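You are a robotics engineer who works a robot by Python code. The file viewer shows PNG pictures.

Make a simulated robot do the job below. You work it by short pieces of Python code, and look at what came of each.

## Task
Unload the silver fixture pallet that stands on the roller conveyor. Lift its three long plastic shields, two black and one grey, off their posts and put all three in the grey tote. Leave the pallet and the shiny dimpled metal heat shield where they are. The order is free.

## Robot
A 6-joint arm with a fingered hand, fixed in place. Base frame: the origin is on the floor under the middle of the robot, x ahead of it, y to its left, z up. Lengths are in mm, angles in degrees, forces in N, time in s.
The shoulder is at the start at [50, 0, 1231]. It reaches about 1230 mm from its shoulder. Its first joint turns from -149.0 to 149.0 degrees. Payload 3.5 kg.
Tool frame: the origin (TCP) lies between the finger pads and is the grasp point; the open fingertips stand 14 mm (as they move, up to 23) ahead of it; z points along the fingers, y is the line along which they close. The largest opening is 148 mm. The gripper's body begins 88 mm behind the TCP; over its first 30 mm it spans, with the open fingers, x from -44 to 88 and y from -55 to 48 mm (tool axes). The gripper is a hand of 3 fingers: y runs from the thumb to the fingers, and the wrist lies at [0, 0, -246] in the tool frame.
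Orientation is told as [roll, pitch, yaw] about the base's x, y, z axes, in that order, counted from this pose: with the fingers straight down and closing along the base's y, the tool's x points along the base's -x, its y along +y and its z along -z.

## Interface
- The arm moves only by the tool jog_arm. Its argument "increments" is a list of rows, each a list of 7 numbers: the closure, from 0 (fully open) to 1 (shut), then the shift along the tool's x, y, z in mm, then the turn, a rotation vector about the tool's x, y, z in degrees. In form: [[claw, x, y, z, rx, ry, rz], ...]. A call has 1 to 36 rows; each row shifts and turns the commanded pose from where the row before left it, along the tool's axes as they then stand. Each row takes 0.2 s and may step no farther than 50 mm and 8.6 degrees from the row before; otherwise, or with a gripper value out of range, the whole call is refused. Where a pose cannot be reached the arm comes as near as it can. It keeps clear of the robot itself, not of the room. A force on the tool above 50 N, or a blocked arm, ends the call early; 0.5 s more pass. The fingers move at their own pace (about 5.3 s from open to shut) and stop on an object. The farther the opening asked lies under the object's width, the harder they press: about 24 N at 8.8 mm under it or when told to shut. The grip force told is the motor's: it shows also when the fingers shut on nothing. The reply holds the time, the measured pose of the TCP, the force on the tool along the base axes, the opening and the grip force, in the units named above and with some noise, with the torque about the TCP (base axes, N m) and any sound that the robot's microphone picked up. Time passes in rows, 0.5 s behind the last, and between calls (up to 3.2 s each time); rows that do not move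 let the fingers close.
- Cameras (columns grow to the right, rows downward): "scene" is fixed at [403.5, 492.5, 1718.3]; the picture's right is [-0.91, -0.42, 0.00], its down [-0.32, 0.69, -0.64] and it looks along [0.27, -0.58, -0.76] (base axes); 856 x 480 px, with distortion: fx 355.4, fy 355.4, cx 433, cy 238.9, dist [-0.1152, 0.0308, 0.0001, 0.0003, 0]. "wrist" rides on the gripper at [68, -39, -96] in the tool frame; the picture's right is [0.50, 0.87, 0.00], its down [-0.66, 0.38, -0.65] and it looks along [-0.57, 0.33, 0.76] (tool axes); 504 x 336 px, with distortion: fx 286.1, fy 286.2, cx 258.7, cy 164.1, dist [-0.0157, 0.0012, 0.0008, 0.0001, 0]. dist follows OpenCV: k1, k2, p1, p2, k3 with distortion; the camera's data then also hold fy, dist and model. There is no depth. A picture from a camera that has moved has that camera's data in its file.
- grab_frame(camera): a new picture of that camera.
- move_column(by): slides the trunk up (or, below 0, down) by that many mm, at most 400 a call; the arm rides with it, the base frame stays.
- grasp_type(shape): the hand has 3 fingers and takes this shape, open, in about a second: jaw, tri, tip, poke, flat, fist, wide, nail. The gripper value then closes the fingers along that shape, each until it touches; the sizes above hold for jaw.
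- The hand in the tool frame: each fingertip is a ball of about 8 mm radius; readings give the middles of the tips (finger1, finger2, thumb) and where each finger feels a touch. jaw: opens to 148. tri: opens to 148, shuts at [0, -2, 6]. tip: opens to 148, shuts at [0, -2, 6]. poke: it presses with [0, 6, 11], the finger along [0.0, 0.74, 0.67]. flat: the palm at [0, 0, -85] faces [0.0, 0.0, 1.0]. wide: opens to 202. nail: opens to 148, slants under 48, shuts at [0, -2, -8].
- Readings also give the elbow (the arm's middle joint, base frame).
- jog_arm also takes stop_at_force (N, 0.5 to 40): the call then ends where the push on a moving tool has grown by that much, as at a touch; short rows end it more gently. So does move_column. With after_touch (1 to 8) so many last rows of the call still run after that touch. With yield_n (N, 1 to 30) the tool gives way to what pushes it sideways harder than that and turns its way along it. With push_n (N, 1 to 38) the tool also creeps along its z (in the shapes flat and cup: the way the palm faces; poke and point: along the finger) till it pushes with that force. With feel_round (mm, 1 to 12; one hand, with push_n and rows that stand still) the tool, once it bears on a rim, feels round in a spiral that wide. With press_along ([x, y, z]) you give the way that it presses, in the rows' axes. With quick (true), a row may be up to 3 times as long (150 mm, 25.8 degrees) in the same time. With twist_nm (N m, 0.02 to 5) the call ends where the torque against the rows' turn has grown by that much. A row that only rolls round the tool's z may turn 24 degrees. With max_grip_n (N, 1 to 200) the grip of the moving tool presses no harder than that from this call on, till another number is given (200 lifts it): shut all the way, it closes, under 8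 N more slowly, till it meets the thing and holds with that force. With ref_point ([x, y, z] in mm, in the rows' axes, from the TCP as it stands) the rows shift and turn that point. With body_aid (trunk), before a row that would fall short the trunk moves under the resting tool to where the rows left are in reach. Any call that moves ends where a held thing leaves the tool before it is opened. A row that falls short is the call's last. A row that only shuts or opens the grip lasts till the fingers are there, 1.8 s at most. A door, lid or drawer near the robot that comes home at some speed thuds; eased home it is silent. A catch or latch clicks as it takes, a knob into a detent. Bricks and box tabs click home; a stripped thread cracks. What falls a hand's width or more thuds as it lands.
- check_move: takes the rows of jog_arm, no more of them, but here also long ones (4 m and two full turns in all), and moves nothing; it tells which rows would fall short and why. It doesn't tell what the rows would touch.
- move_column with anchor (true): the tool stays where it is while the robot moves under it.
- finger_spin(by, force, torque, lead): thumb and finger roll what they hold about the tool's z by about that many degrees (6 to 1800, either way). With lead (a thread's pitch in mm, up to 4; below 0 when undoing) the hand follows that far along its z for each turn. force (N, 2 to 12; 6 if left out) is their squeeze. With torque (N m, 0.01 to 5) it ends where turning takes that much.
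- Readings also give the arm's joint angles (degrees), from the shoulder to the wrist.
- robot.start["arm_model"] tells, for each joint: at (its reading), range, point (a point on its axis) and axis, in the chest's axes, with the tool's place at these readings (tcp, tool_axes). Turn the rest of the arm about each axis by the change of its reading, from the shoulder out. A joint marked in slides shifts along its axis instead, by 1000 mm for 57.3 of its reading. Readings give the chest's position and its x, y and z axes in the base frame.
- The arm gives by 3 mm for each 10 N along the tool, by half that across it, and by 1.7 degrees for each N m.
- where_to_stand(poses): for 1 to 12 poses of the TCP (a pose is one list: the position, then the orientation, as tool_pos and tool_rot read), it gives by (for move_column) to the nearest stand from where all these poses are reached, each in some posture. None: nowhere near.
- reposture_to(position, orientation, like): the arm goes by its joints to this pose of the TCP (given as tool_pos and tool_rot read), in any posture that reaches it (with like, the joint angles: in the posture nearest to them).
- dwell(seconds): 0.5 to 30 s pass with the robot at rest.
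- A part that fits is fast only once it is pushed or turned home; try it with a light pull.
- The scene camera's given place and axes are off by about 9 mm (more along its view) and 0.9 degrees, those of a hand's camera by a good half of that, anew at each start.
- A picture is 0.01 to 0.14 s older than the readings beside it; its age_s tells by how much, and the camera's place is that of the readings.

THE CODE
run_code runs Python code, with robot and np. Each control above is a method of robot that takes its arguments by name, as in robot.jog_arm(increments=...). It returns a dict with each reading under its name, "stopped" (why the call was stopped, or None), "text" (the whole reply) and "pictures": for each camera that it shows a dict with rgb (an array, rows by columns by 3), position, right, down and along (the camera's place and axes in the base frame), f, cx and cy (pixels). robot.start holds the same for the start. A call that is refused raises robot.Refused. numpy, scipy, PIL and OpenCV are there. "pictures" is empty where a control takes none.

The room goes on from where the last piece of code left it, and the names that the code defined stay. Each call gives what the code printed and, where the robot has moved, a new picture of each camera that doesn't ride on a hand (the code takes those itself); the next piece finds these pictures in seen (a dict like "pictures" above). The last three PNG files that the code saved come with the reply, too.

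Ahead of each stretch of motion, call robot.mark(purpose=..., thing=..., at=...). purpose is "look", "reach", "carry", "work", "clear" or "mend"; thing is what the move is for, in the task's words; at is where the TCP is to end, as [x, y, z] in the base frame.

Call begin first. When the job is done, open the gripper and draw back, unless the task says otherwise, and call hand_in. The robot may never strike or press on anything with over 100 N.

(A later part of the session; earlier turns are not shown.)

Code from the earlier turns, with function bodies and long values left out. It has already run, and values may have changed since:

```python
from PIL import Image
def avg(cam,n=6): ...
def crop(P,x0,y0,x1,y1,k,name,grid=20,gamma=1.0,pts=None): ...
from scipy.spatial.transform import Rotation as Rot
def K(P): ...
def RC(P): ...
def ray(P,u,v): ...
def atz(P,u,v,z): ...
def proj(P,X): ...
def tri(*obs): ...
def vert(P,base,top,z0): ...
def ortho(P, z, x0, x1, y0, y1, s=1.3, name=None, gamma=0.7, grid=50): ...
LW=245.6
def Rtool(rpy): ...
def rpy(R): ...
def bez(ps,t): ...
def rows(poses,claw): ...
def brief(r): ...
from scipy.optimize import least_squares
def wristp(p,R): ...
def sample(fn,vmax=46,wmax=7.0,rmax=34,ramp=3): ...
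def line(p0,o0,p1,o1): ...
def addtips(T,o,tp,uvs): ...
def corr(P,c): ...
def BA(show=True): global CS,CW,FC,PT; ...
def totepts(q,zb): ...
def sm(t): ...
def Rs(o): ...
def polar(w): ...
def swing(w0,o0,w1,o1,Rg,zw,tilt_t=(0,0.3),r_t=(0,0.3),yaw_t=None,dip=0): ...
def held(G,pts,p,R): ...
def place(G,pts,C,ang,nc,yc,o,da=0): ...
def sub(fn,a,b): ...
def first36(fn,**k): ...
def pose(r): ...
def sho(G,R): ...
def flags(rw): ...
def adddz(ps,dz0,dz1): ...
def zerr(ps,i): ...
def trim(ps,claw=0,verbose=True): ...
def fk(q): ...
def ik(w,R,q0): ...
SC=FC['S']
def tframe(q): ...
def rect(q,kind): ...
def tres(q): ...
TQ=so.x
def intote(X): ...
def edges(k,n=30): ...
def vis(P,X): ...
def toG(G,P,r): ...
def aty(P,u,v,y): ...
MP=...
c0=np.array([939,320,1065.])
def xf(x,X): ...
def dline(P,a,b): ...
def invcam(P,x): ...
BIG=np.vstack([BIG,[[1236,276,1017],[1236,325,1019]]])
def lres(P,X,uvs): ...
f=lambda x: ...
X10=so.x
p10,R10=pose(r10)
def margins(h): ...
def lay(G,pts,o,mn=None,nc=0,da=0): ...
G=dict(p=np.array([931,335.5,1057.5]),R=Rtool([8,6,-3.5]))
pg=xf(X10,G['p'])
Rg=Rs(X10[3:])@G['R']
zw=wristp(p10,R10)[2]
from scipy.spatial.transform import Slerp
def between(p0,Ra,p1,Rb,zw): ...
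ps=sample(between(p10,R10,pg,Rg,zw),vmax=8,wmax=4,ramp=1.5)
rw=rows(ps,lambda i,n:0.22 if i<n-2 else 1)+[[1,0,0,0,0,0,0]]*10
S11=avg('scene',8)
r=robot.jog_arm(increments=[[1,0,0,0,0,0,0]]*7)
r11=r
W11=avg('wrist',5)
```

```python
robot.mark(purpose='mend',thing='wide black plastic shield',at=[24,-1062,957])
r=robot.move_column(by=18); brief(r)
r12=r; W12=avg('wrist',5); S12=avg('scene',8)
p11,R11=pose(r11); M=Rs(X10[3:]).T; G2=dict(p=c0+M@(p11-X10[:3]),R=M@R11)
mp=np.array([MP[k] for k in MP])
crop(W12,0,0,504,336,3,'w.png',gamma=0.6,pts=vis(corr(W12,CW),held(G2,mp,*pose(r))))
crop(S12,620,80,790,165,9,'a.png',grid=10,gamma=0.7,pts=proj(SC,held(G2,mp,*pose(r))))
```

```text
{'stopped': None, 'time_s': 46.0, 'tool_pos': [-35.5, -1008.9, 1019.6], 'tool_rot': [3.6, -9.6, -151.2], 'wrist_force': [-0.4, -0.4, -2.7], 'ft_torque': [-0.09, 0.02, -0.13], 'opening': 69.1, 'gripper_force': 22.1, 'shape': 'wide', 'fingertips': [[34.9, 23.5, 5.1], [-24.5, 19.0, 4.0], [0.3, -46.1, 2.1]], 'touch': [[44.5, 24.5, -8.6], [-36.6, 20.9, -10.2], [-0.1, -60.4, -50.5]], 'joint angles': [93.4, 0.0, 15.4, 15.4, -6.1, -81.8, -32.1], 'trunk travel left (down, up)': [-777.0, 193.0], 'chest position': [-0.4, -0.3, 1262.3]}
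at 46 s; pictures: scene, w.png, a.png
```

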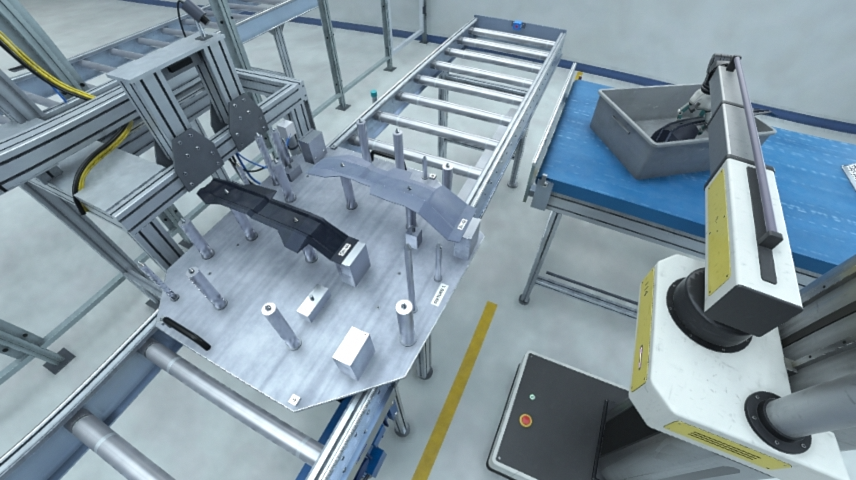

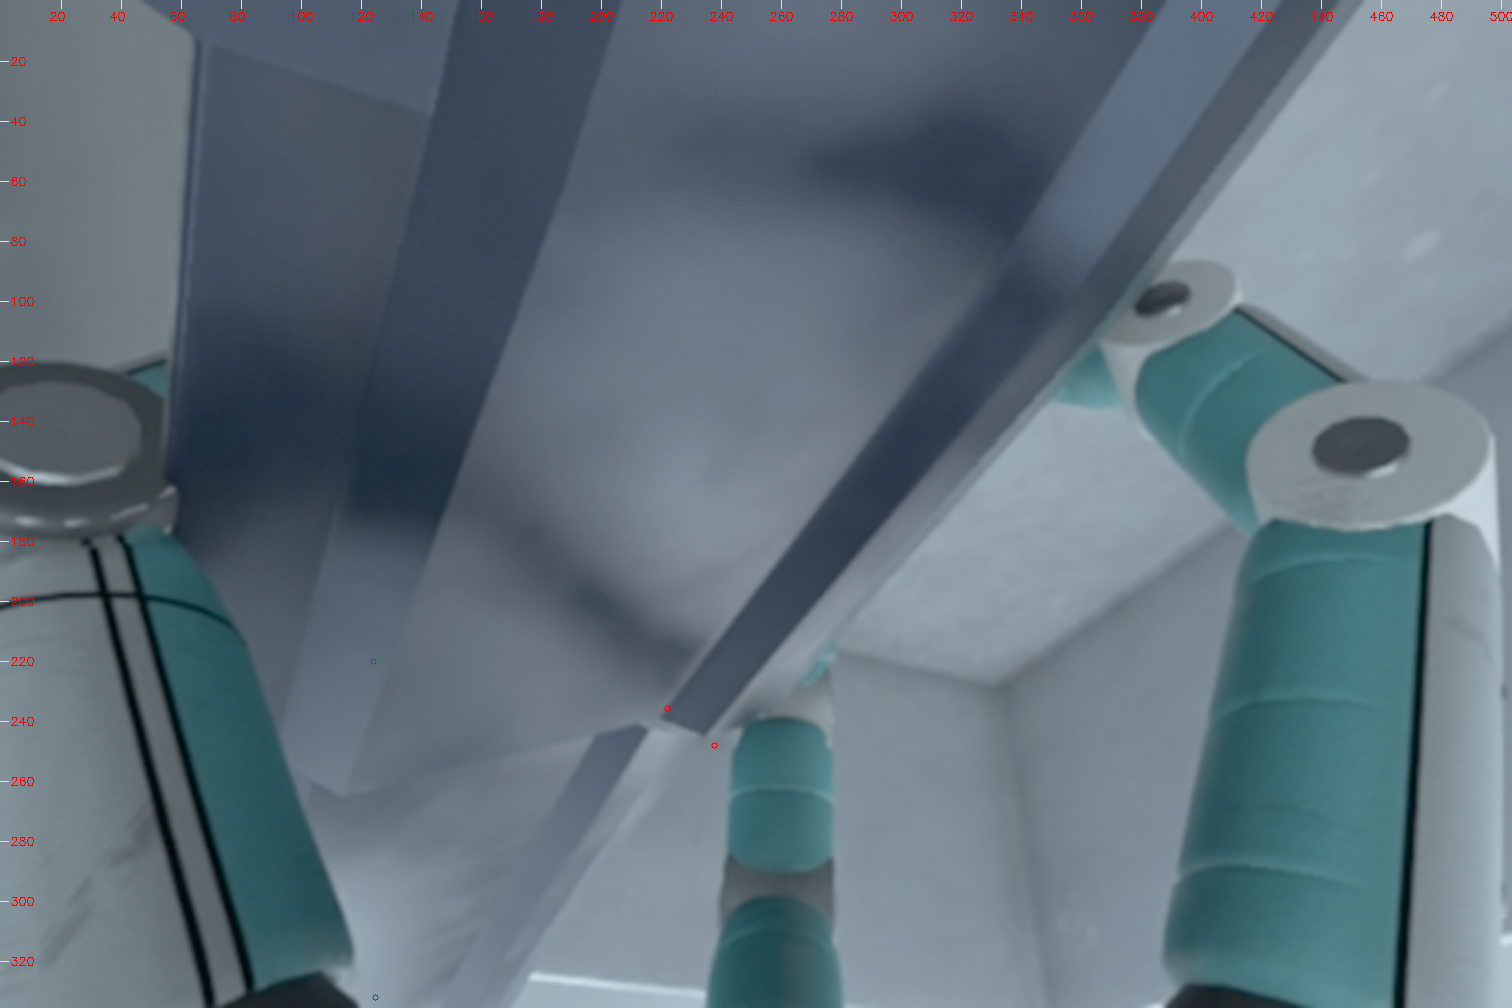

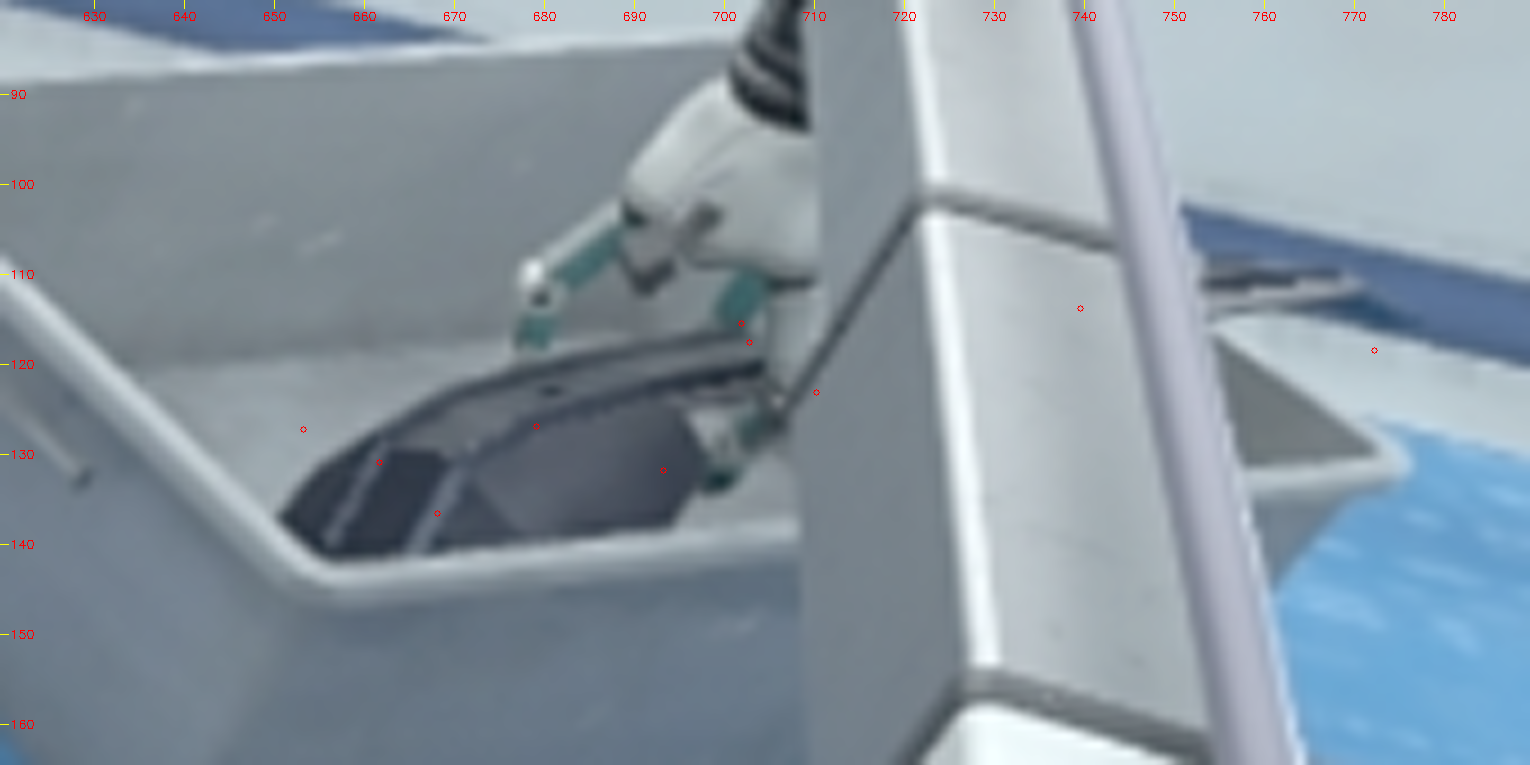

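```python
W12c=corr(W12,CW); p12,R12=pose(r12)
ob=[(SC,'hole1',(680.3,123.0),1),(SC,'crL',(662.5,129.3),1),(SC,'crR',(668.8,129.8),1),(W12c,'notch',(64,13),.2),(W12c,'stepB',(219,239),.4),(W12c,'stepT',(235,245),.4),(W12c,'stepR',(114,264),.4),(SC,'tip',(775,115.5),.3)]
LE=[(W12c,[(889.4,270.6,1070),(969.4,271.3,1061.5)],[(66,20),(58,150)]),(W12c,[(833,366,1080),(969,357,1074)],[(453,0),(385,86),(283,214)])]
tp=p12+np.array(r12['touch'])@R12.T
def f(x):
    out=[(proj(P,xf(x,MP[n]))[0]-uv)*w for P,n,uv,w in ob]+[lres(P,xf(x,X),uvs)*.2 for P,X,uvs in LE]
    out.append(dline(tp[2],*xf(x,[(889.4,270.6,1070),(969.4,271.3,1061.5)]))/3)
    out.append(dline(tp[0],*xf(x,[(833,366,1080),(969,357,1074)]))/4)
    return np.concatenate(out)
so=least_squares(f,X10+[0,0,30,-20,0,0]); X12=so.x; print(X12,so.fun.round(1)); print(intote(xf(X12,BIG))[[0,1,2,3,16,17]])
M=Rs(X12[3:]).T; G2=dict(p=c0+M@(p12-X12[:3]),R=M@R12); print(G2['p'],rpy(G2['R']))
for th in (-27,-29):
    for roll in (-10,-5,0):
        p,R,m,pl=lay(G2,BIG,[roll,1,th],mn=20); print(th,roll,p,rpy(R),m,round(pl[0]),wristp(p,R)[2].round())
crop(S12,620,80,790,165,9,'a.png',grid=10,gamma=0.7,pts=proj(SC,xf(X12,BIG)))
crop(S12,745,98,790,128,25,'b.png',grid=5,gamma=0.8,pts=proj(SC,xf(X12,BIG)))
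```

```text
[ -45.6 -990.2 1040.3  -29.3  -13.  -146.5] [-0.7  0.4 -0.  -0.5  0.7 -0.1  0.3  0.1 -0.1  0.1  1.3  0.6 -0.3  0.
  0.7  0.2 -0.1 -0.2  0.6 -0.2 -1.7  0.3 -0.3  0.9  0.8 -1.3  0.4]
[[ 237.8  161.5  962.2]
 [ 226.6   99.2  927.9]
 [ 187.1   62.8  916.7]
 [ 147.2   32.5  946.8]
 [-292.6  158.1 1087.1]
 [-299.9  114.7 1065.4]]
[ 936.2  348.5 1057.4] [31.9  5.2 -2.4]
-27 -10 [   22.3 -1089.4   939.7] [  21.8    5.7 -173.7] [13.8 13.8 20.  44.6] 1003 1167.0
-27 -5 [   22.  -1086.6   938.9] [  26.8    5.9 -173.3] [13.9 13.9 20.  43.3] 981 1157.0
-27 0 [   21.6 -1083.2   939.1] [  31.8    6.2 -172.9] [14.2 14.2 20.  41.9] 960 1147.0
-29 -10 [   24.9 -1097.3   939.7] [  21.8    5.7 -175.7] [17.  17.  20.  31.1] 1010 1167.0
-29 -5 [   24.8 -1094.5   938.9] [  26.8    5.9 -175.3] [17.2 17.2 20.  29. ] 988 1157.0
-29 0 [   24.6 -1091.    939.1] [  31.8    6.2 -174.9] [17.5 17.5 20.  27.6] 966 1147.0
at 46 s; pictures: a.png, b.png
```

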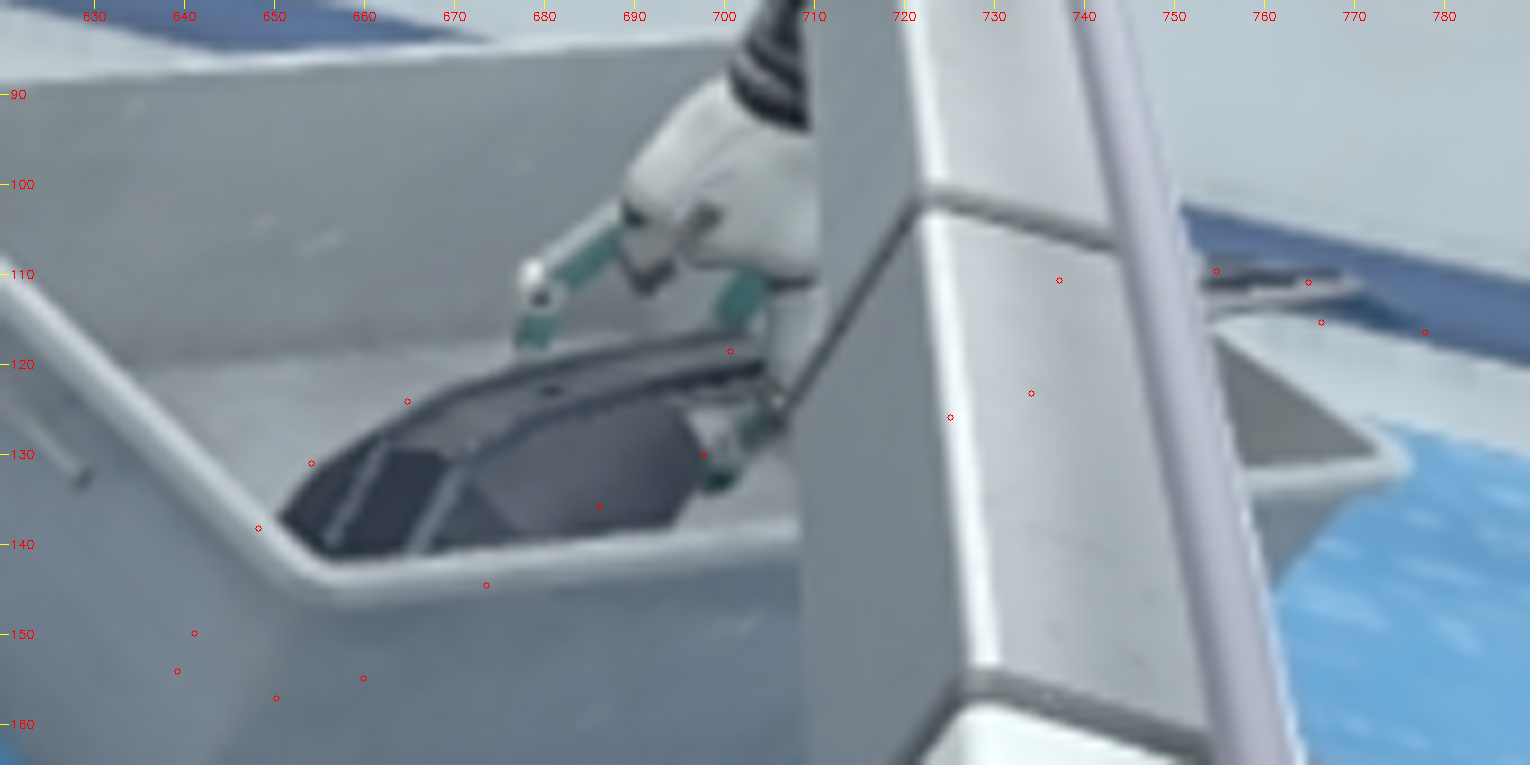

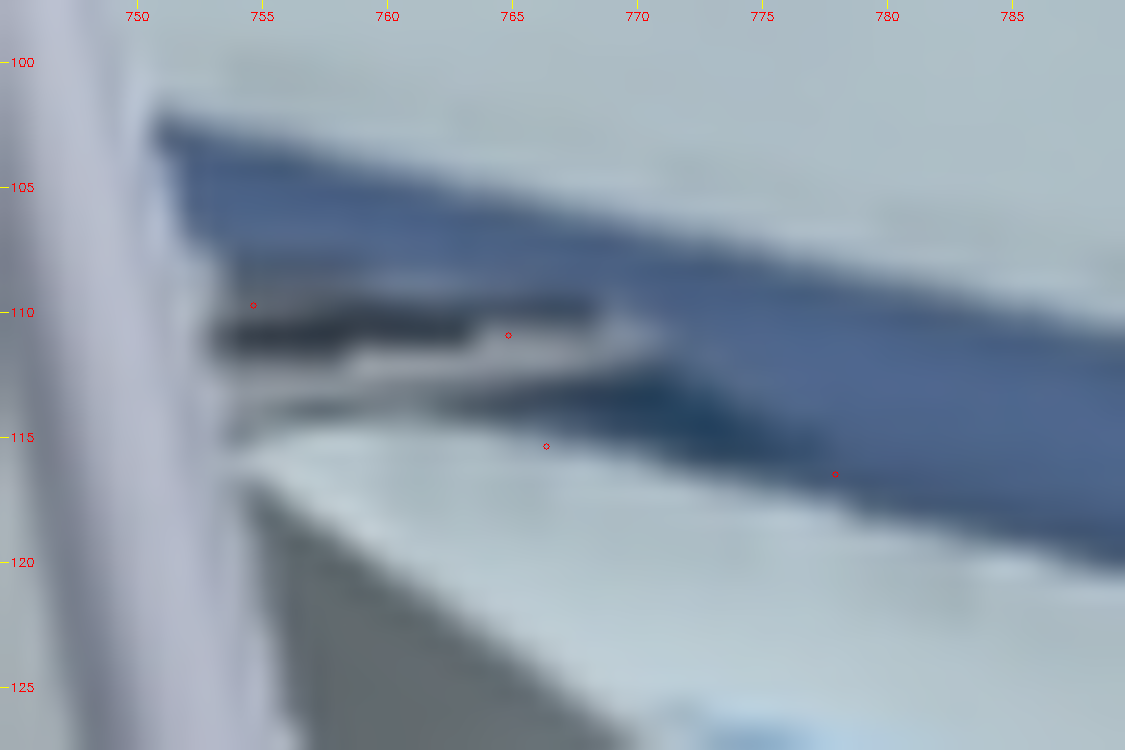

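```python
zw=wristp(p12,R12)[2]
oa=np.array([X12[3],X12[4],X12[5]-(TQ[2]-180)]); ob_=np.array([-3,1,-28.5])
pa,_,_,_=lay(G2,BIG,oa,mn=22); off=p12[:2]-pa[:2]; print(off)
def fn(t):
    o=oa+(ob_-oa)*np.array([t,sm((t-0.3)/0.7),t]); p,R,_,_=lay(G2,BIG,o,mn=22)
    return np.r_[p[:2]+off*(1-sm(t/0.4)),zw+R[2,2]*LW],R
ps=sample(fn,vmax=9,wmax=3.5,ramp=2)
for q in ps:
    h=held(G2,BIG,*q); print(q[0],round(polar(wristp(*q))[0]),margins(h),h[[16,17],2].min().round(),h[:4,2].min().round())
print(zerr(ps,0),flags(rows(ps,1)))
```

```text
[-28.8 -13.4]
[  -35.5 -1008.9  1019.6] 977 [ 35.9 -26.2  15.6 210.5] 1065.0 917.0
[  -36.8 -1007.6  1019.8] 974 [ 35.1 -25.9  15.7 210.2] 1065.0 917.0
[  -32.9 -1008.5  1020.4] 969 [ 30.5 -21.7  16.6 202.6] 1064.0 917.0
[  -25.  -1012.4  1021. ] 968 [ 25.  -16.2  17.8 191.3] 1064.0 917.0
[  -16.9 -1015.7  1021.8] 966 [ 19.2 -10.2  19.  180.5] 1064.0 918.0
[   -8.8 -1019.1  1022.7] 965 [ 13.6  -4.   20.2 169.8] 1064.0 919.0
[   -1.  -1023.1  1023.8] 963 [  8.7   1.7  21.3 158.4] 1064.0 920.0
[    5.3 -1029.1  1024.9] 964 [  5.6   5.3  22.  145.7] 1062.0 922.0
[    8.7 -1037.1  1026.1] 967 [  5.4   5.4  22.  132.2] 1055.0 928.0
[   11.6 -1045.4  1027.4] 971 [  5.4   5.4  22.  117.6] 1047.0 935.0
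[   14.3 -1053.6  1029.1] 975 [  5.6   5.6  22.  103.2] 1037.0 944.0
[   16.6 -1061.8  1031.4] 978 [ 6.3  6.3 22.  88.9] 1026.0 954.0
[   18.6 -1069.7  1034.4] 981 [ 7.7  7.7 22.  75.1] 1017.0 965.0
[   20.5 -1077.5  1038. ] 982 [ 9.8  9.8 22.  61.5] 1009.0 976.0
[   22.5 -1085.   1042.3] 981 [12.6 12.6 22.  47.7] 1004.0 986.0
[   24.4 -1090.7  1045.9] 980 [15.3 15.3 22.  34.7] 1004.0 992.0
[   25.2 -1092.8  1047.3] 979 [16.4 16.4 22.  29.9] 1005.0 994.0
0.375 ok
at 46 s; pictures: scene
```

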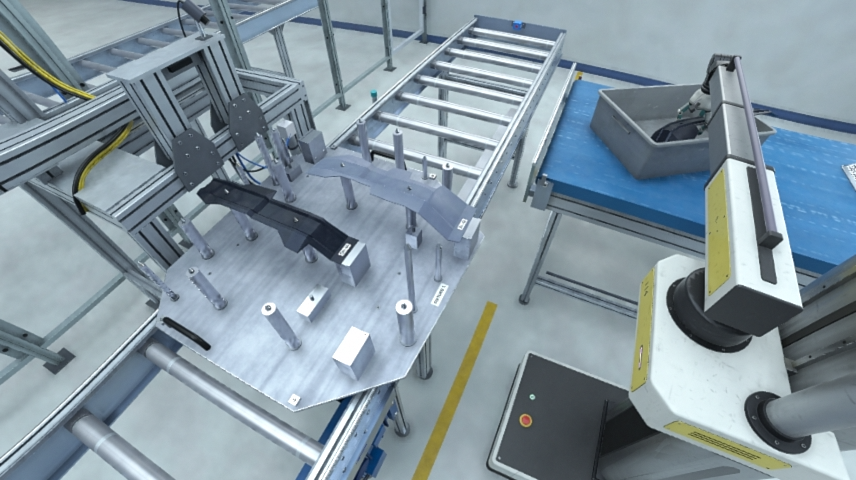

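```python
ob_=np.array([-3,1,-29])
def fn(t):
    k=np.sin(min(t/0.75,1)*np.pi/2)
    o=oa+(ob_-oa)*np.array([k,sm((t-0.45)/0.55),k]); p,R,_,_=lay(G2,BIG,o,mn=22)
    return np.r_[p[:2]+off*(1-sm(t/0.6)),zw+R[2,2]*LW],R
ps=sample(fn,vmax=9,wmax=3.5,ramp=2)
okk=True
for q in ps:
    h=held(G2,BIG,*q); m=margins(h); zt=h[[16,17],2].min(); print(q[0],round(polar(wristp(*q))[0]),m,zt.round(),h[:4,2].min().round())
    okk&=m[0]>14 and (m[1]>14 or zt>1060) and polar(wristp(*q))[0]<993
fl=flags(rows(ps,1)); print(okk,fl)
if okk and fl=='ok':
    robot.mark(purpose='mend',thing='wide black plastic shield',at=[26,-1095,940])
    r=robot.jog_arm(increments=rows(ps,1),stop_at_force=6); brief(r)
    r13=r; W13=avg('wrist',5); S13=avg('scene',8)
    crop(W13,0,0,504,336,2.5,'w.png',gamma=0.6,pts=vis(corr(W13,CW),held(G2,mp,*pose(r))))
    crop(S13,590,70,790,165,8,'a.png',grid=10,gamma=0.7,pts=proj(SC,held(G2,BIG,*pose(r))))
```

```text
[  -35.5 -1008.9  1019.6] 977 [ 35.9 -26.2  15.6 210.5] 1065.0 917.0
[  -37.3 -1007.8  1019.8] 974 [ 35.7 -26.4  15.6 210.4] 1065.0 917.0
[  -37.  -1010.6  1020.4] 971 [ 34.9 -26.1  15.7 203.3] 1064.0 917.0
[  -32.6 -1017.9  1021.2] 973 [ 34.  -25.2  15.9 190.6] 1064.0 917.0
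[  -27.9 -1024.9  1022.2] 974 [ 32.9 -23.6  16.2 178. ] 1064.0 918.0
[  -23.  -1031.7  1023.4] 975 [ 31.6 -21.4  16.5 165.4] 1064.0 919.0
[  -17.7 -1038.2  1024.9] 975 [ 30.3 -18.7  17.  152.8] 1065.0 921.0
[  -12.2 -1044.5  1026.6] 975 [ 28.9 -15.3  17.5 140.4] 1065.0 922.0
[   -6.6 -1050.6  1028.5] 974 [ 27.4 -11.5  18.  126.9] 1066.0 924.0
[   -0.7 -1056.3  1030.6] 974 [ 26.   -7.1  18.6 113.5] 1067.0 926.0
[    5.3 -1061.9  1033. ] 973 [ 24.6  -2.2  19.2 100.3] 1069.0 928.0
[   11.4 -1067.2  1035.6] 972 [23.3  3.1 19.9 87.3] 1070.0 930.0
[   17.6 -1072.3  1038.4] 970 [22.2  8.8 20.6 74.5] 1072.0 932.0
[   23.7 -1077.5  1041.5] 969 [21.4 14.6 21.3 61.7] 1074.0 934.0
[   29.  -1083.4  1044.4] 969 [20.5 19.3 21.9 48.1] 1070.0 940.0
[   31.  -1089.6  1046.2] 971 [20.2 20.2 22.  36.3] 1057.0 952.0
[   30.4 -1093.   1046.7] 974 [19.3 19.3 22.  29.1] 1041.0 965.0
[   28.5 -1094.1  1046.6] 977 [18.  18.  22.  27.3] 1023.0 979.0
[   26.6 -1094.6  1047. ] 979 [17.4 17.4 22.  26.5] 1010.0 990.0
[   25.9 -1094.8  1047.3] 980 [17.3 17.3 22.  26.4] 1005.0 994.0
True ok
{'stopped': None, 'time_s': 52.2, 'tool_pos': [25.9, -1093.5, 1046.3], 'tool_rot': [28.7, 6.0, -174.8], 'wrist_force': [0.4, 0.0, -2.7], 'ft_torque': [-0.11, 0.07, -0.03], 'opening': 69.0, 'gripper_force': 22.3, 'shape': 'wide', 'fingertips': [[32.7, 22.4, 4.0], [-22.2, 19.1, 2.9], [-0.1, -46.3, 3.7]], 'touch': [[40.4, 22.6, -7.1], [-34.9, 21.7, -10.0], [-0.5, -59.3, -50.3]], 'joint angles': [93.4, 0.0, 15.5, 15.5, 10.6, -62.5, -9.7], "joints allow a turn about the tool's z of": [180.0, -160.0], 'trunk travel left (down, up)': [-777.0, 193.0], 'chest position': [-0.5, -0.3, 1262.6]}
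at 52 s; pictures: scene, w.png, a.png
```

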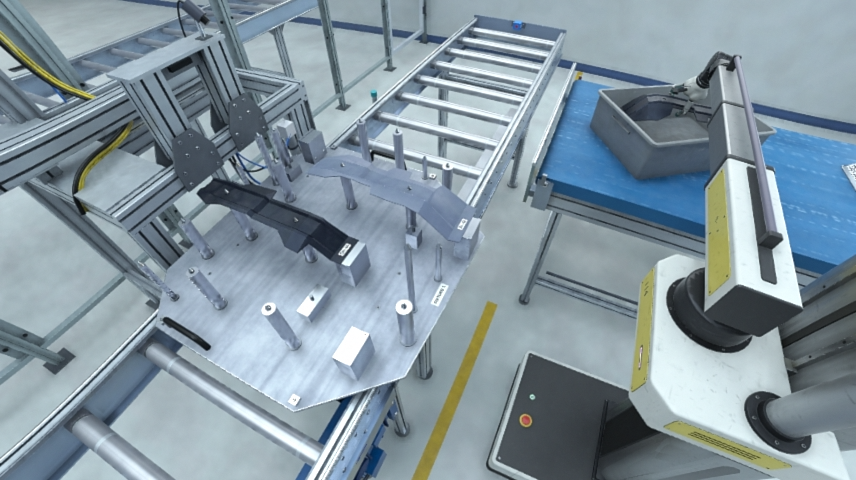

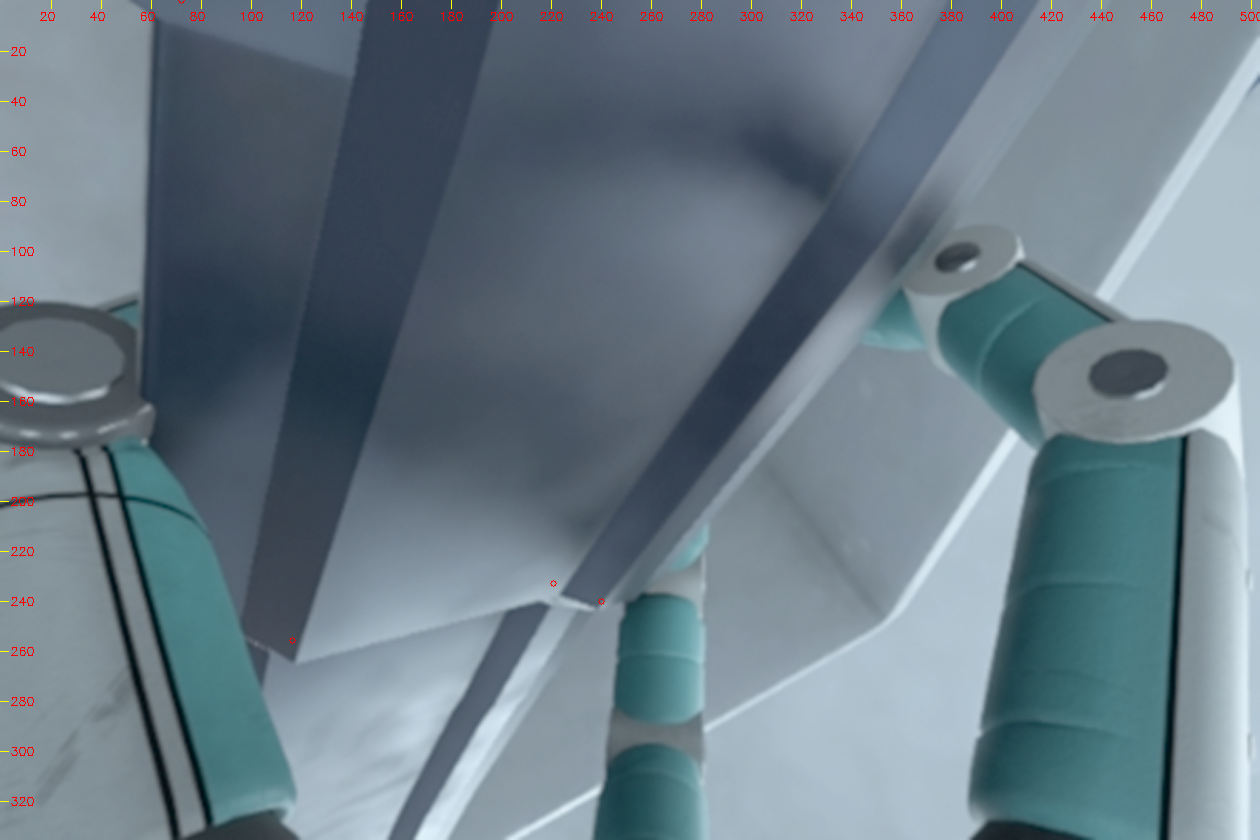

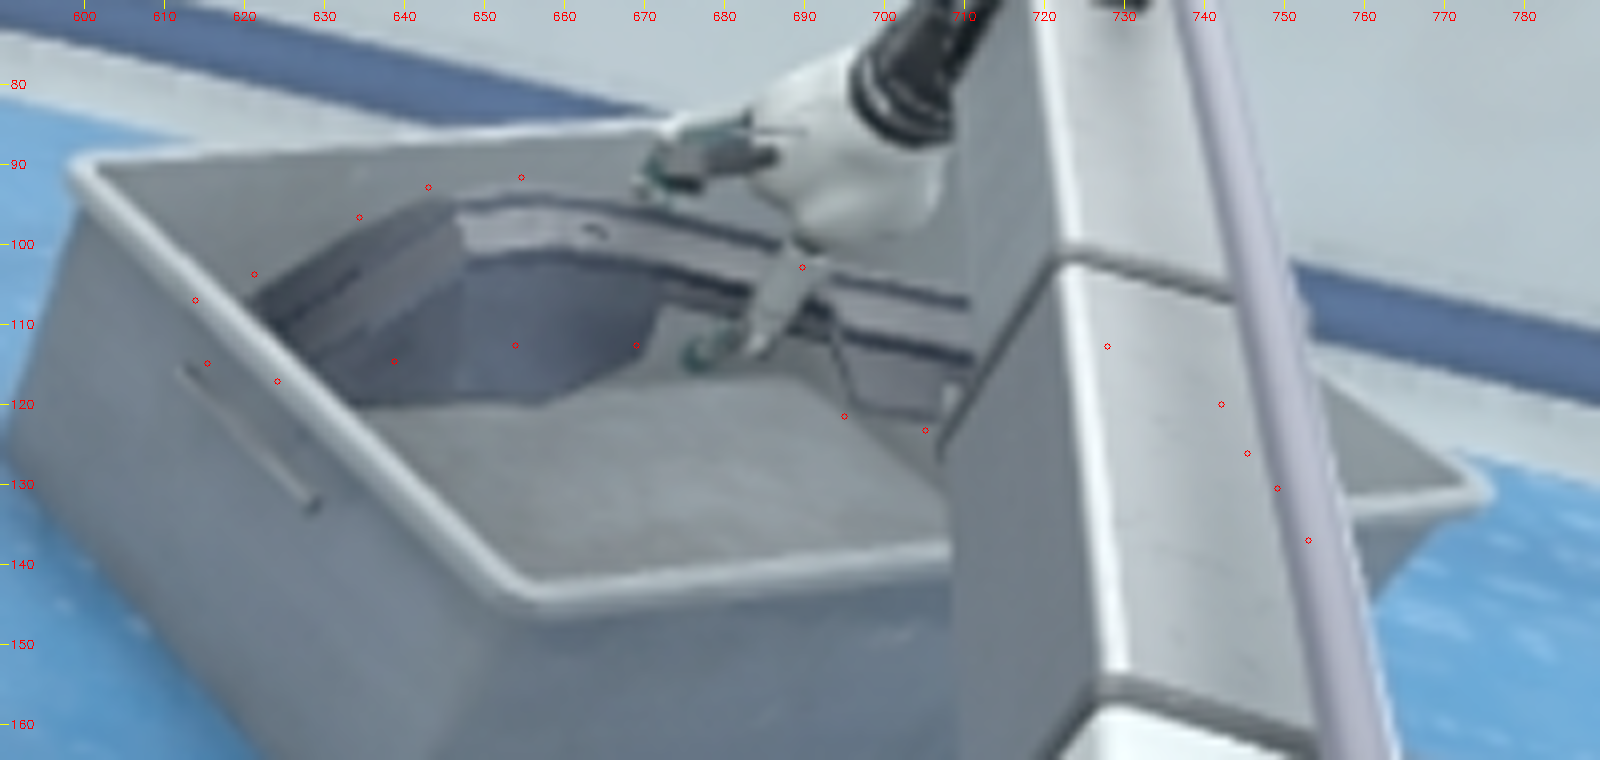

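```python
robot.mark(purpose='carry',thing='wide black plastic shield',at=[26,-1094,940])
r=robot.move_column(by=-118,stop_at_force=3.5); brief(r)
r14=r; W14=avg('wrist',5); S14=avg('scene',8)
print(intote(held(G2,BIG,*pose(r)))[[0,1,2,16,17]])
crop(W14,0,0,504,336,2.5,'w.png',gamma=0.6,pts=vis(corr(W14,CW),held(G2,mp,*pose(r))))
crop(S14,590,70,790,165,8,'a.png',grid=10,gamma=0.7,pts=proj(SC,held(G2,BIG,*pose(r))))
```

```text
{'stopped': 'the force on the tool changed by as much as was asked; the commanded pose is now the measured one', 'time_s': 60.2, 'tool_pos': [24.0, -1094.1, 932.6], 'tool_rot': [28.5, 7.0, -174.9], 'wrist_force': [-0.4, -0.6, -1.3], 'ft_torque': [-0.13, -0.2, -0.04], 'opening': 67.8, 'gripper_force': 22.3, 'shape': 'wide', 'fingertips': [[32.7, 22.4, 4.0], [-21.3, 20.0, 4.3], [-0.1, -46.3, 3.7]], 'touch': [[43.0, 24.4, -9.3], [-34.4, 22.3, -9.6], [-0.1, -59.6, -50.4]], 'joint angles': [93.6, 0.0, 15.5, 15.5, 11.7, -62.8, -9.8], 'trunk travel left (down, up)': [-661.0, 309.0], 'chest position': [-0.2, -0.7, 1146.6]}
[[ 256.2  -73.1  888.4]
 [ 221.8 -136.2  884.3]
 [ 171.3 -157.7  882.6]
 [-234.1  164.7  886.1]
 [-257.6  121.7  885.3]]
at 60 s; pictures: scene, w.png, a.png
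```

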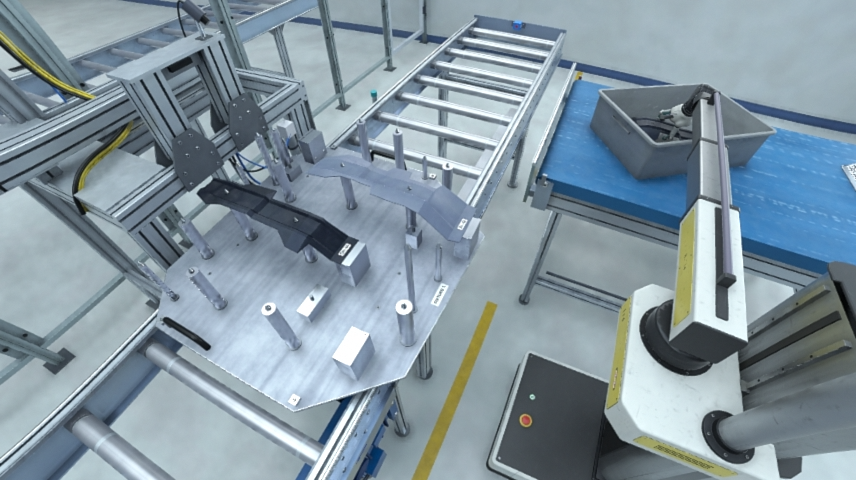

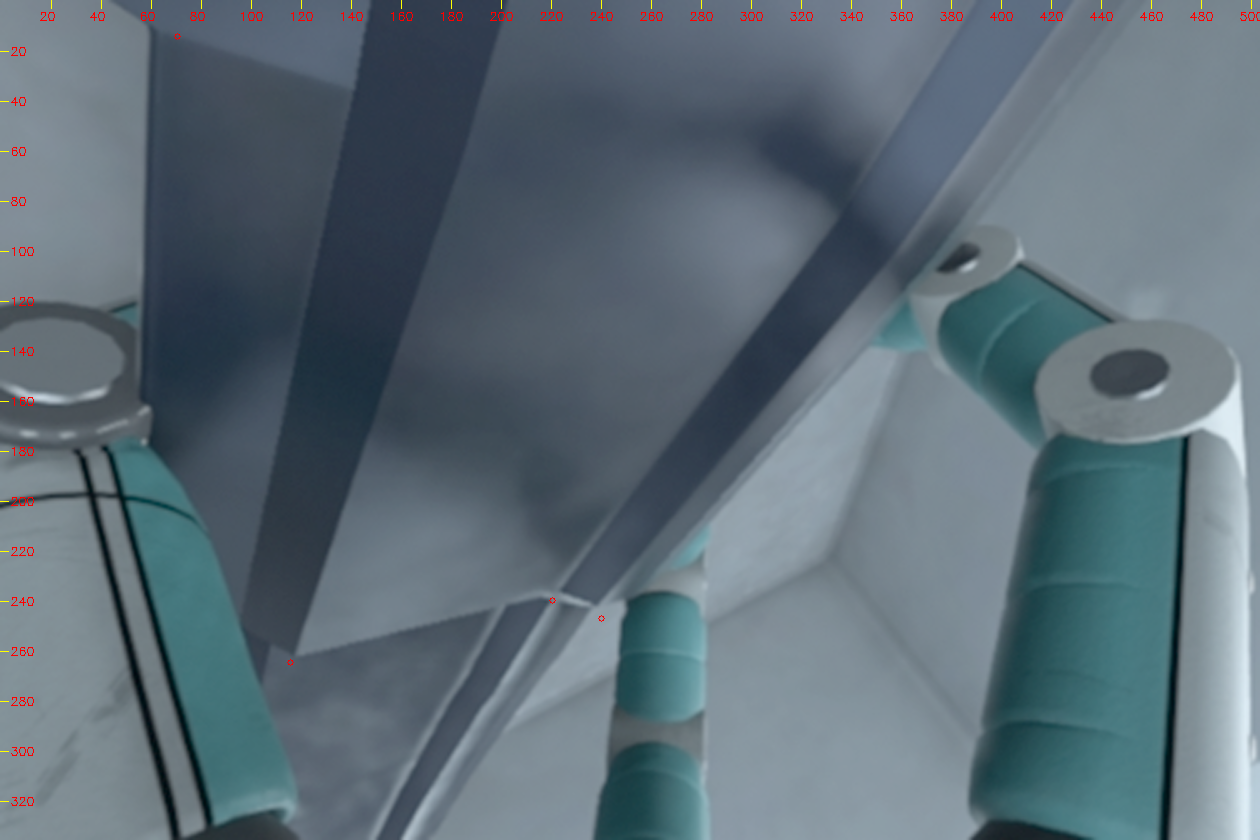

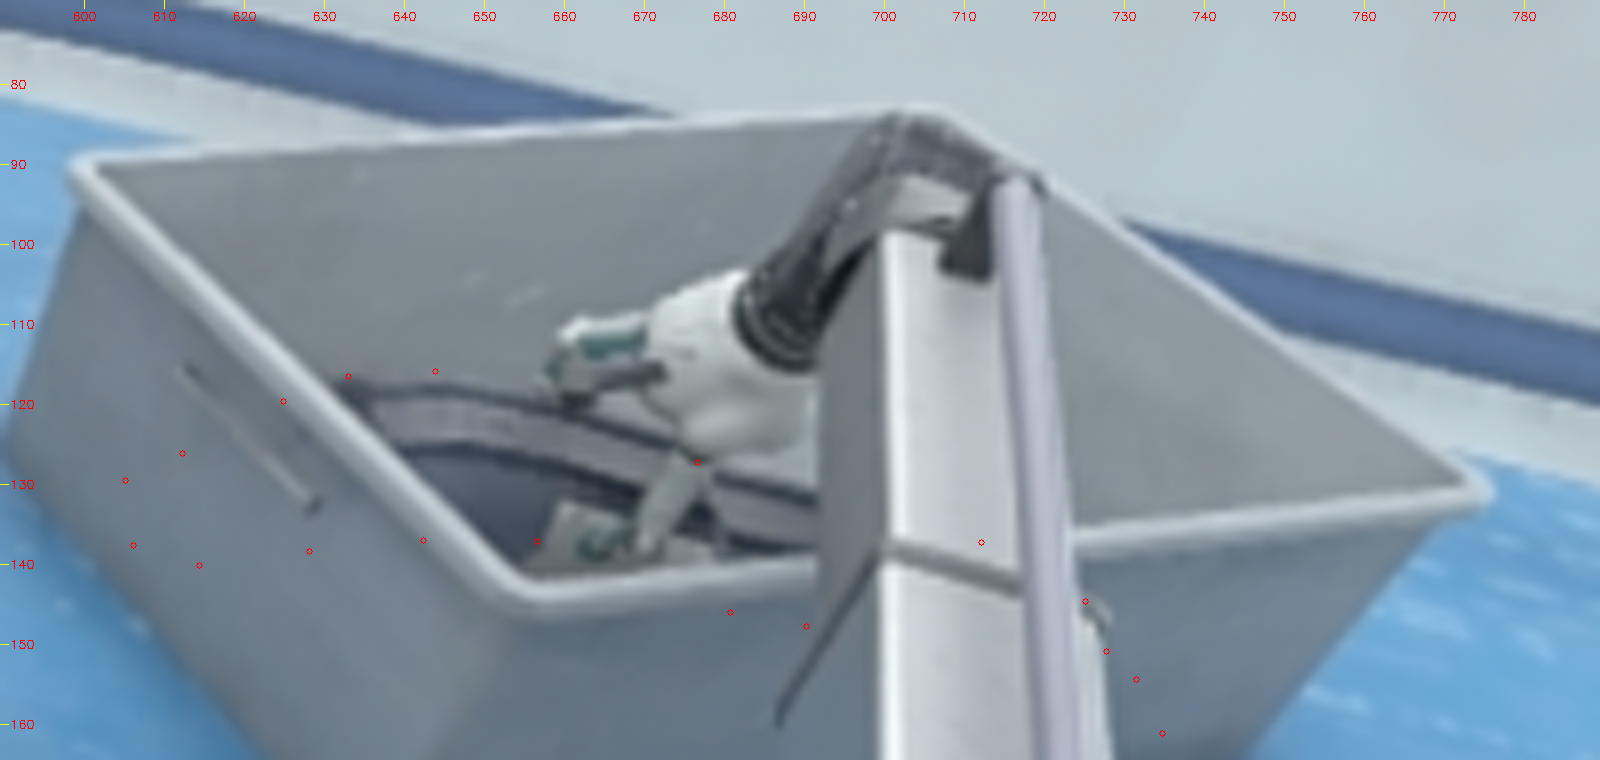

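```python
p14,R14=pose(r14); zw=wristp(p14,R14)[2]; BIGW=held(G2,BIG,p14,R14)
o=np.array(r14['tool_rot'])+[8,0,0]; Rb=Rtool(o); back=-Rb[:,2].copy(); back[2]=0; back/=np.linalg.norm(back)
ps=sample(between(p14,R14,p14+back*22,Rb,zw),vmax=4.2,wmax=2,ramp=2); print(len(ps),ps[-1][0],zerr(ps,0))
e=zerr(ps,0) or 0
rw=[[0.4,0,0,0,0,0,0]]+rows(adddz(ps,-e,-e),0.14); print(flags(rw))
robot.mark(purpose='clear',thing='wide black plastic shield',at=[float(ps[-1][0][0]),float(ps[-1][0][1]),1215])
r=robot.jog_arm(increments=rw); brief(r)
r15=r; W15=avg('wrist',3); S15=avg('scene',5)
print(intote(np.array(r['tool_pos'])+np.array(r['fingertips'])@pose(r)[1].T))
crop(W15,0,0,504,336,2.5,'w.png',gamma=0.6)
crop(S15,590,70,790,165,8,'a.png',grid=10,gamma=0.7)
```

```text
10 [   18.5 -1072.8   950.9] 0.125
ok
{'stopped': None, 'time_s': 64.1, 'tool_pos': [19.4, -1072.0, 949.4], 'tool_rot': [36.6, 6.7, -174.9], 'wrist_force': [0.2, 0.5, 0.1], 'ft_torque': [-0.02, 0.02, -0.01], 'opening': 172.7, 'gripper_force': 0.0, 'shape': 'wide', 'fingertips': [[81.9, 45.8, -1.6], [-81.5, 48.1, -1.6], [0.5, -94.9, -1.7]], 'joint angles': [94.1, 0.0, 14.1, 14.1, 13.2, -55.0, -11.2], "joints allow a turn about the tool's z of": [180.0, -160.0], 'trunk travel left (down, up)': [-661.0, 309.0], 'chest position': [-0.0, -0.1, 1146.0]}
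[[ 49.  -94.9 987.4]
 [-90.5 -11.7 969.6]
 [ 47.4  38.6 894.6]]
at 64 s; pictures: scene, w.png, a.png
```

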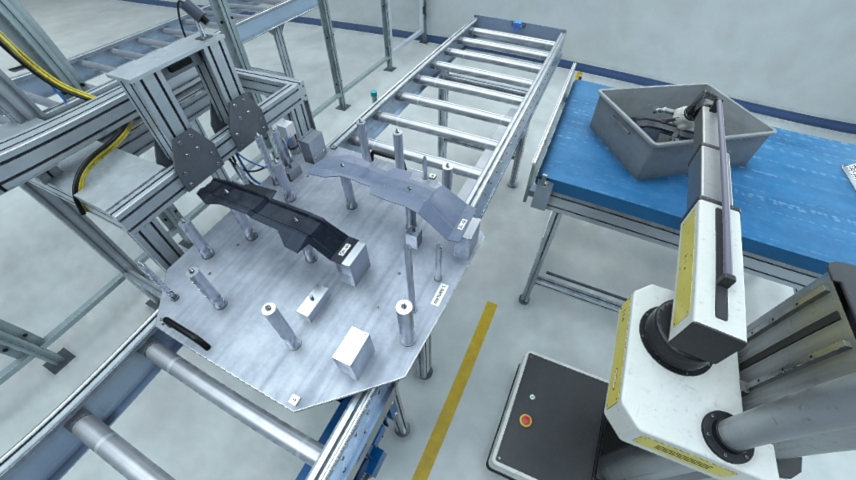

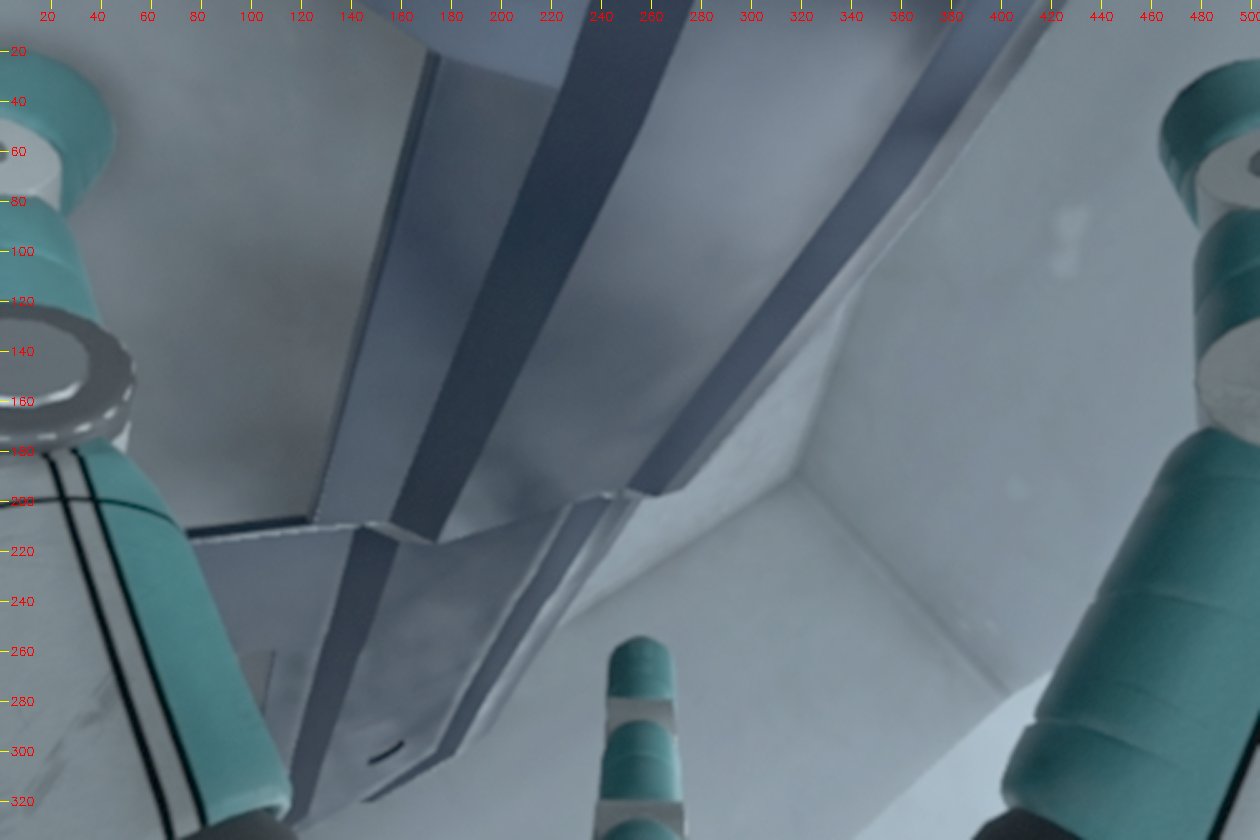

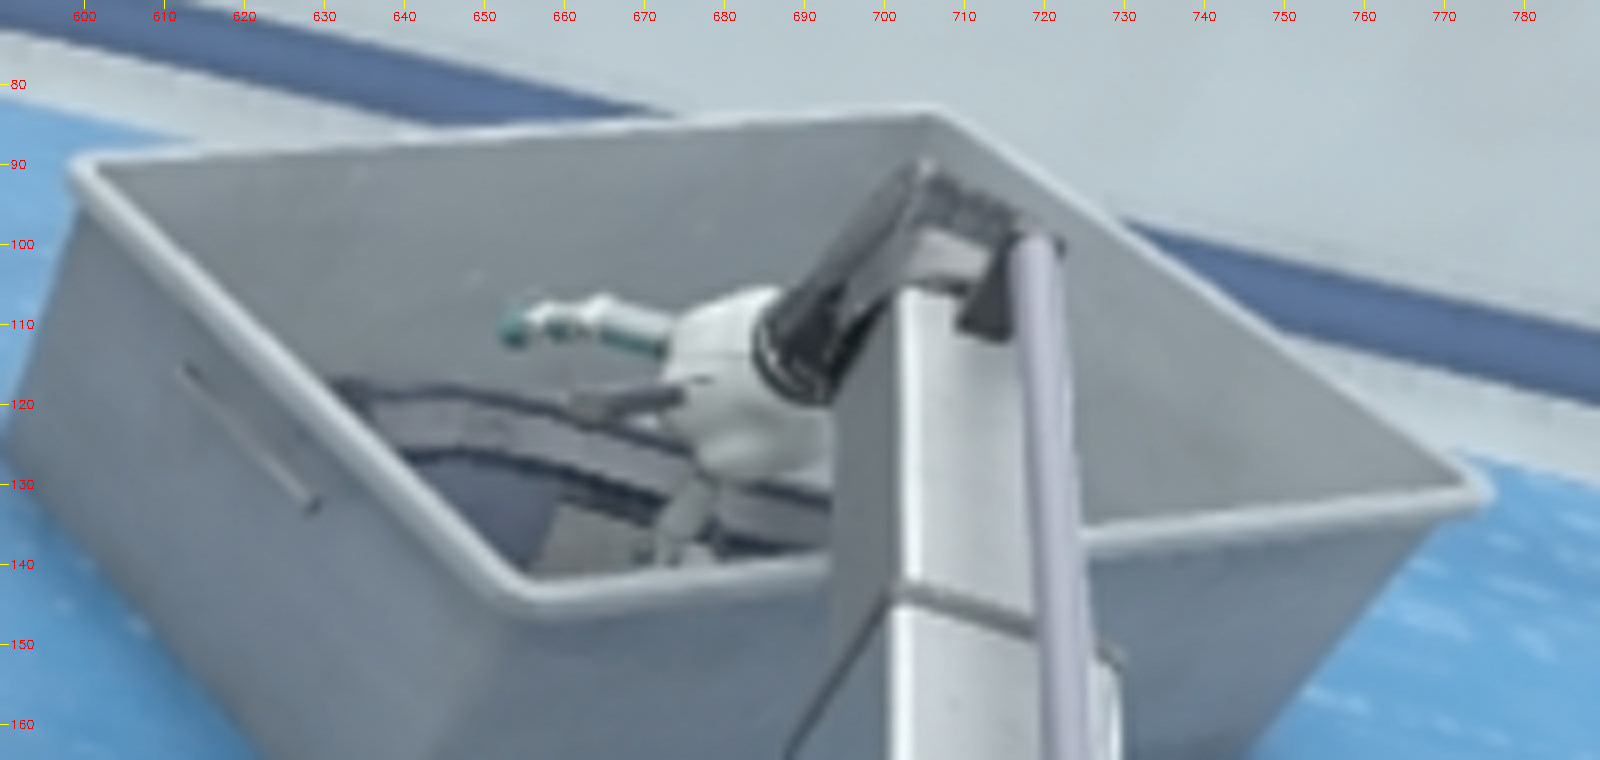

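```python
robot.mark(purpose='clear',thing='wide black plastic shield',at=[19,-1072,1244])
r=robot.move_column(by=295); brief(r)
r16=r; W16=avg('wrist',5); S16=avg('scene',16)
crop(W16,0,0,504,336,2.5,'w.png',gamma=0.7,pts=vis(corr(W16,CW),np.vstack([BIGW,edges('i')])))
SC16=corr(S16,CS)
im=ortho(SC16,1062,560,1380,-300,200,1.6,None,1.0,grid=20)
Image.fromarray(im).save('a.png')
P=dict(S16); x=S16['rgb'].astype(float); P['rgb']=np.clip((x-90)*2.2,0,255).astype(np.uint8)
crop(P,295,140,490,255,8,'b.png',grid=10)
for n,b,t in [('mid far post',(251,235),(227,192)),('mid near post',(310.7,257),(296,220)),('grey far',(351.5,205),(342.7,165)),('grey near',(411,227),(409,188.5))]:
    print(n,*vert(SC,b,t,903))
for uv in [(458.5,241),(476,208),(447.5,239),(467,204)]: print(atz(SC,*uv,999))
```

```text
{'stopped': None, 'time_s': 68.0, 'tool_pos': [20.1, -1071.4, 1244.6], 'tool_rot': [36.3, 6.6, -174.9], 'wrist_force': [0.0, 0.3, 0.3], 'ft_torque': [0.01, 0.01, 0.03], 'opening': 172.7, 'gripper_force': 0.1, 'shape': 'wide', 'fingertips': [[81.9, 45.8, -1.6], [-81.5, 48.1, -1.6], [0.5, -94.9, -1.7]], 'joint angles': [94.1, 0.0, 14.1, 14.1, 13.1, -55.2, -11.1], 'trunk travel left (down, up)': [-956.0, 14.0], 'chest position': [0.4, 0.5, 1441.4]}
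mid far post [1207.2   84.4  903. ] [1206.5   83.  1084.1]
mid near post [980.4  73.6 903. ] [ 978.9   71.6 1060.5]
grey far [ 987.7 -158.1  903. ] [ 986.7 -159.1 1068.4]
grey near [ 765.9 -152.9  903. ] [ 764.8 -153.5 1062.4]
[587.3 -86.2 999. ]
[ 587.  -221.3  999. ]
[616.4 -80.4 999. ]
[ 616.3 -225.7  999. ]
at 68 s; pictures: scene, w.png, a.png, b.png
```

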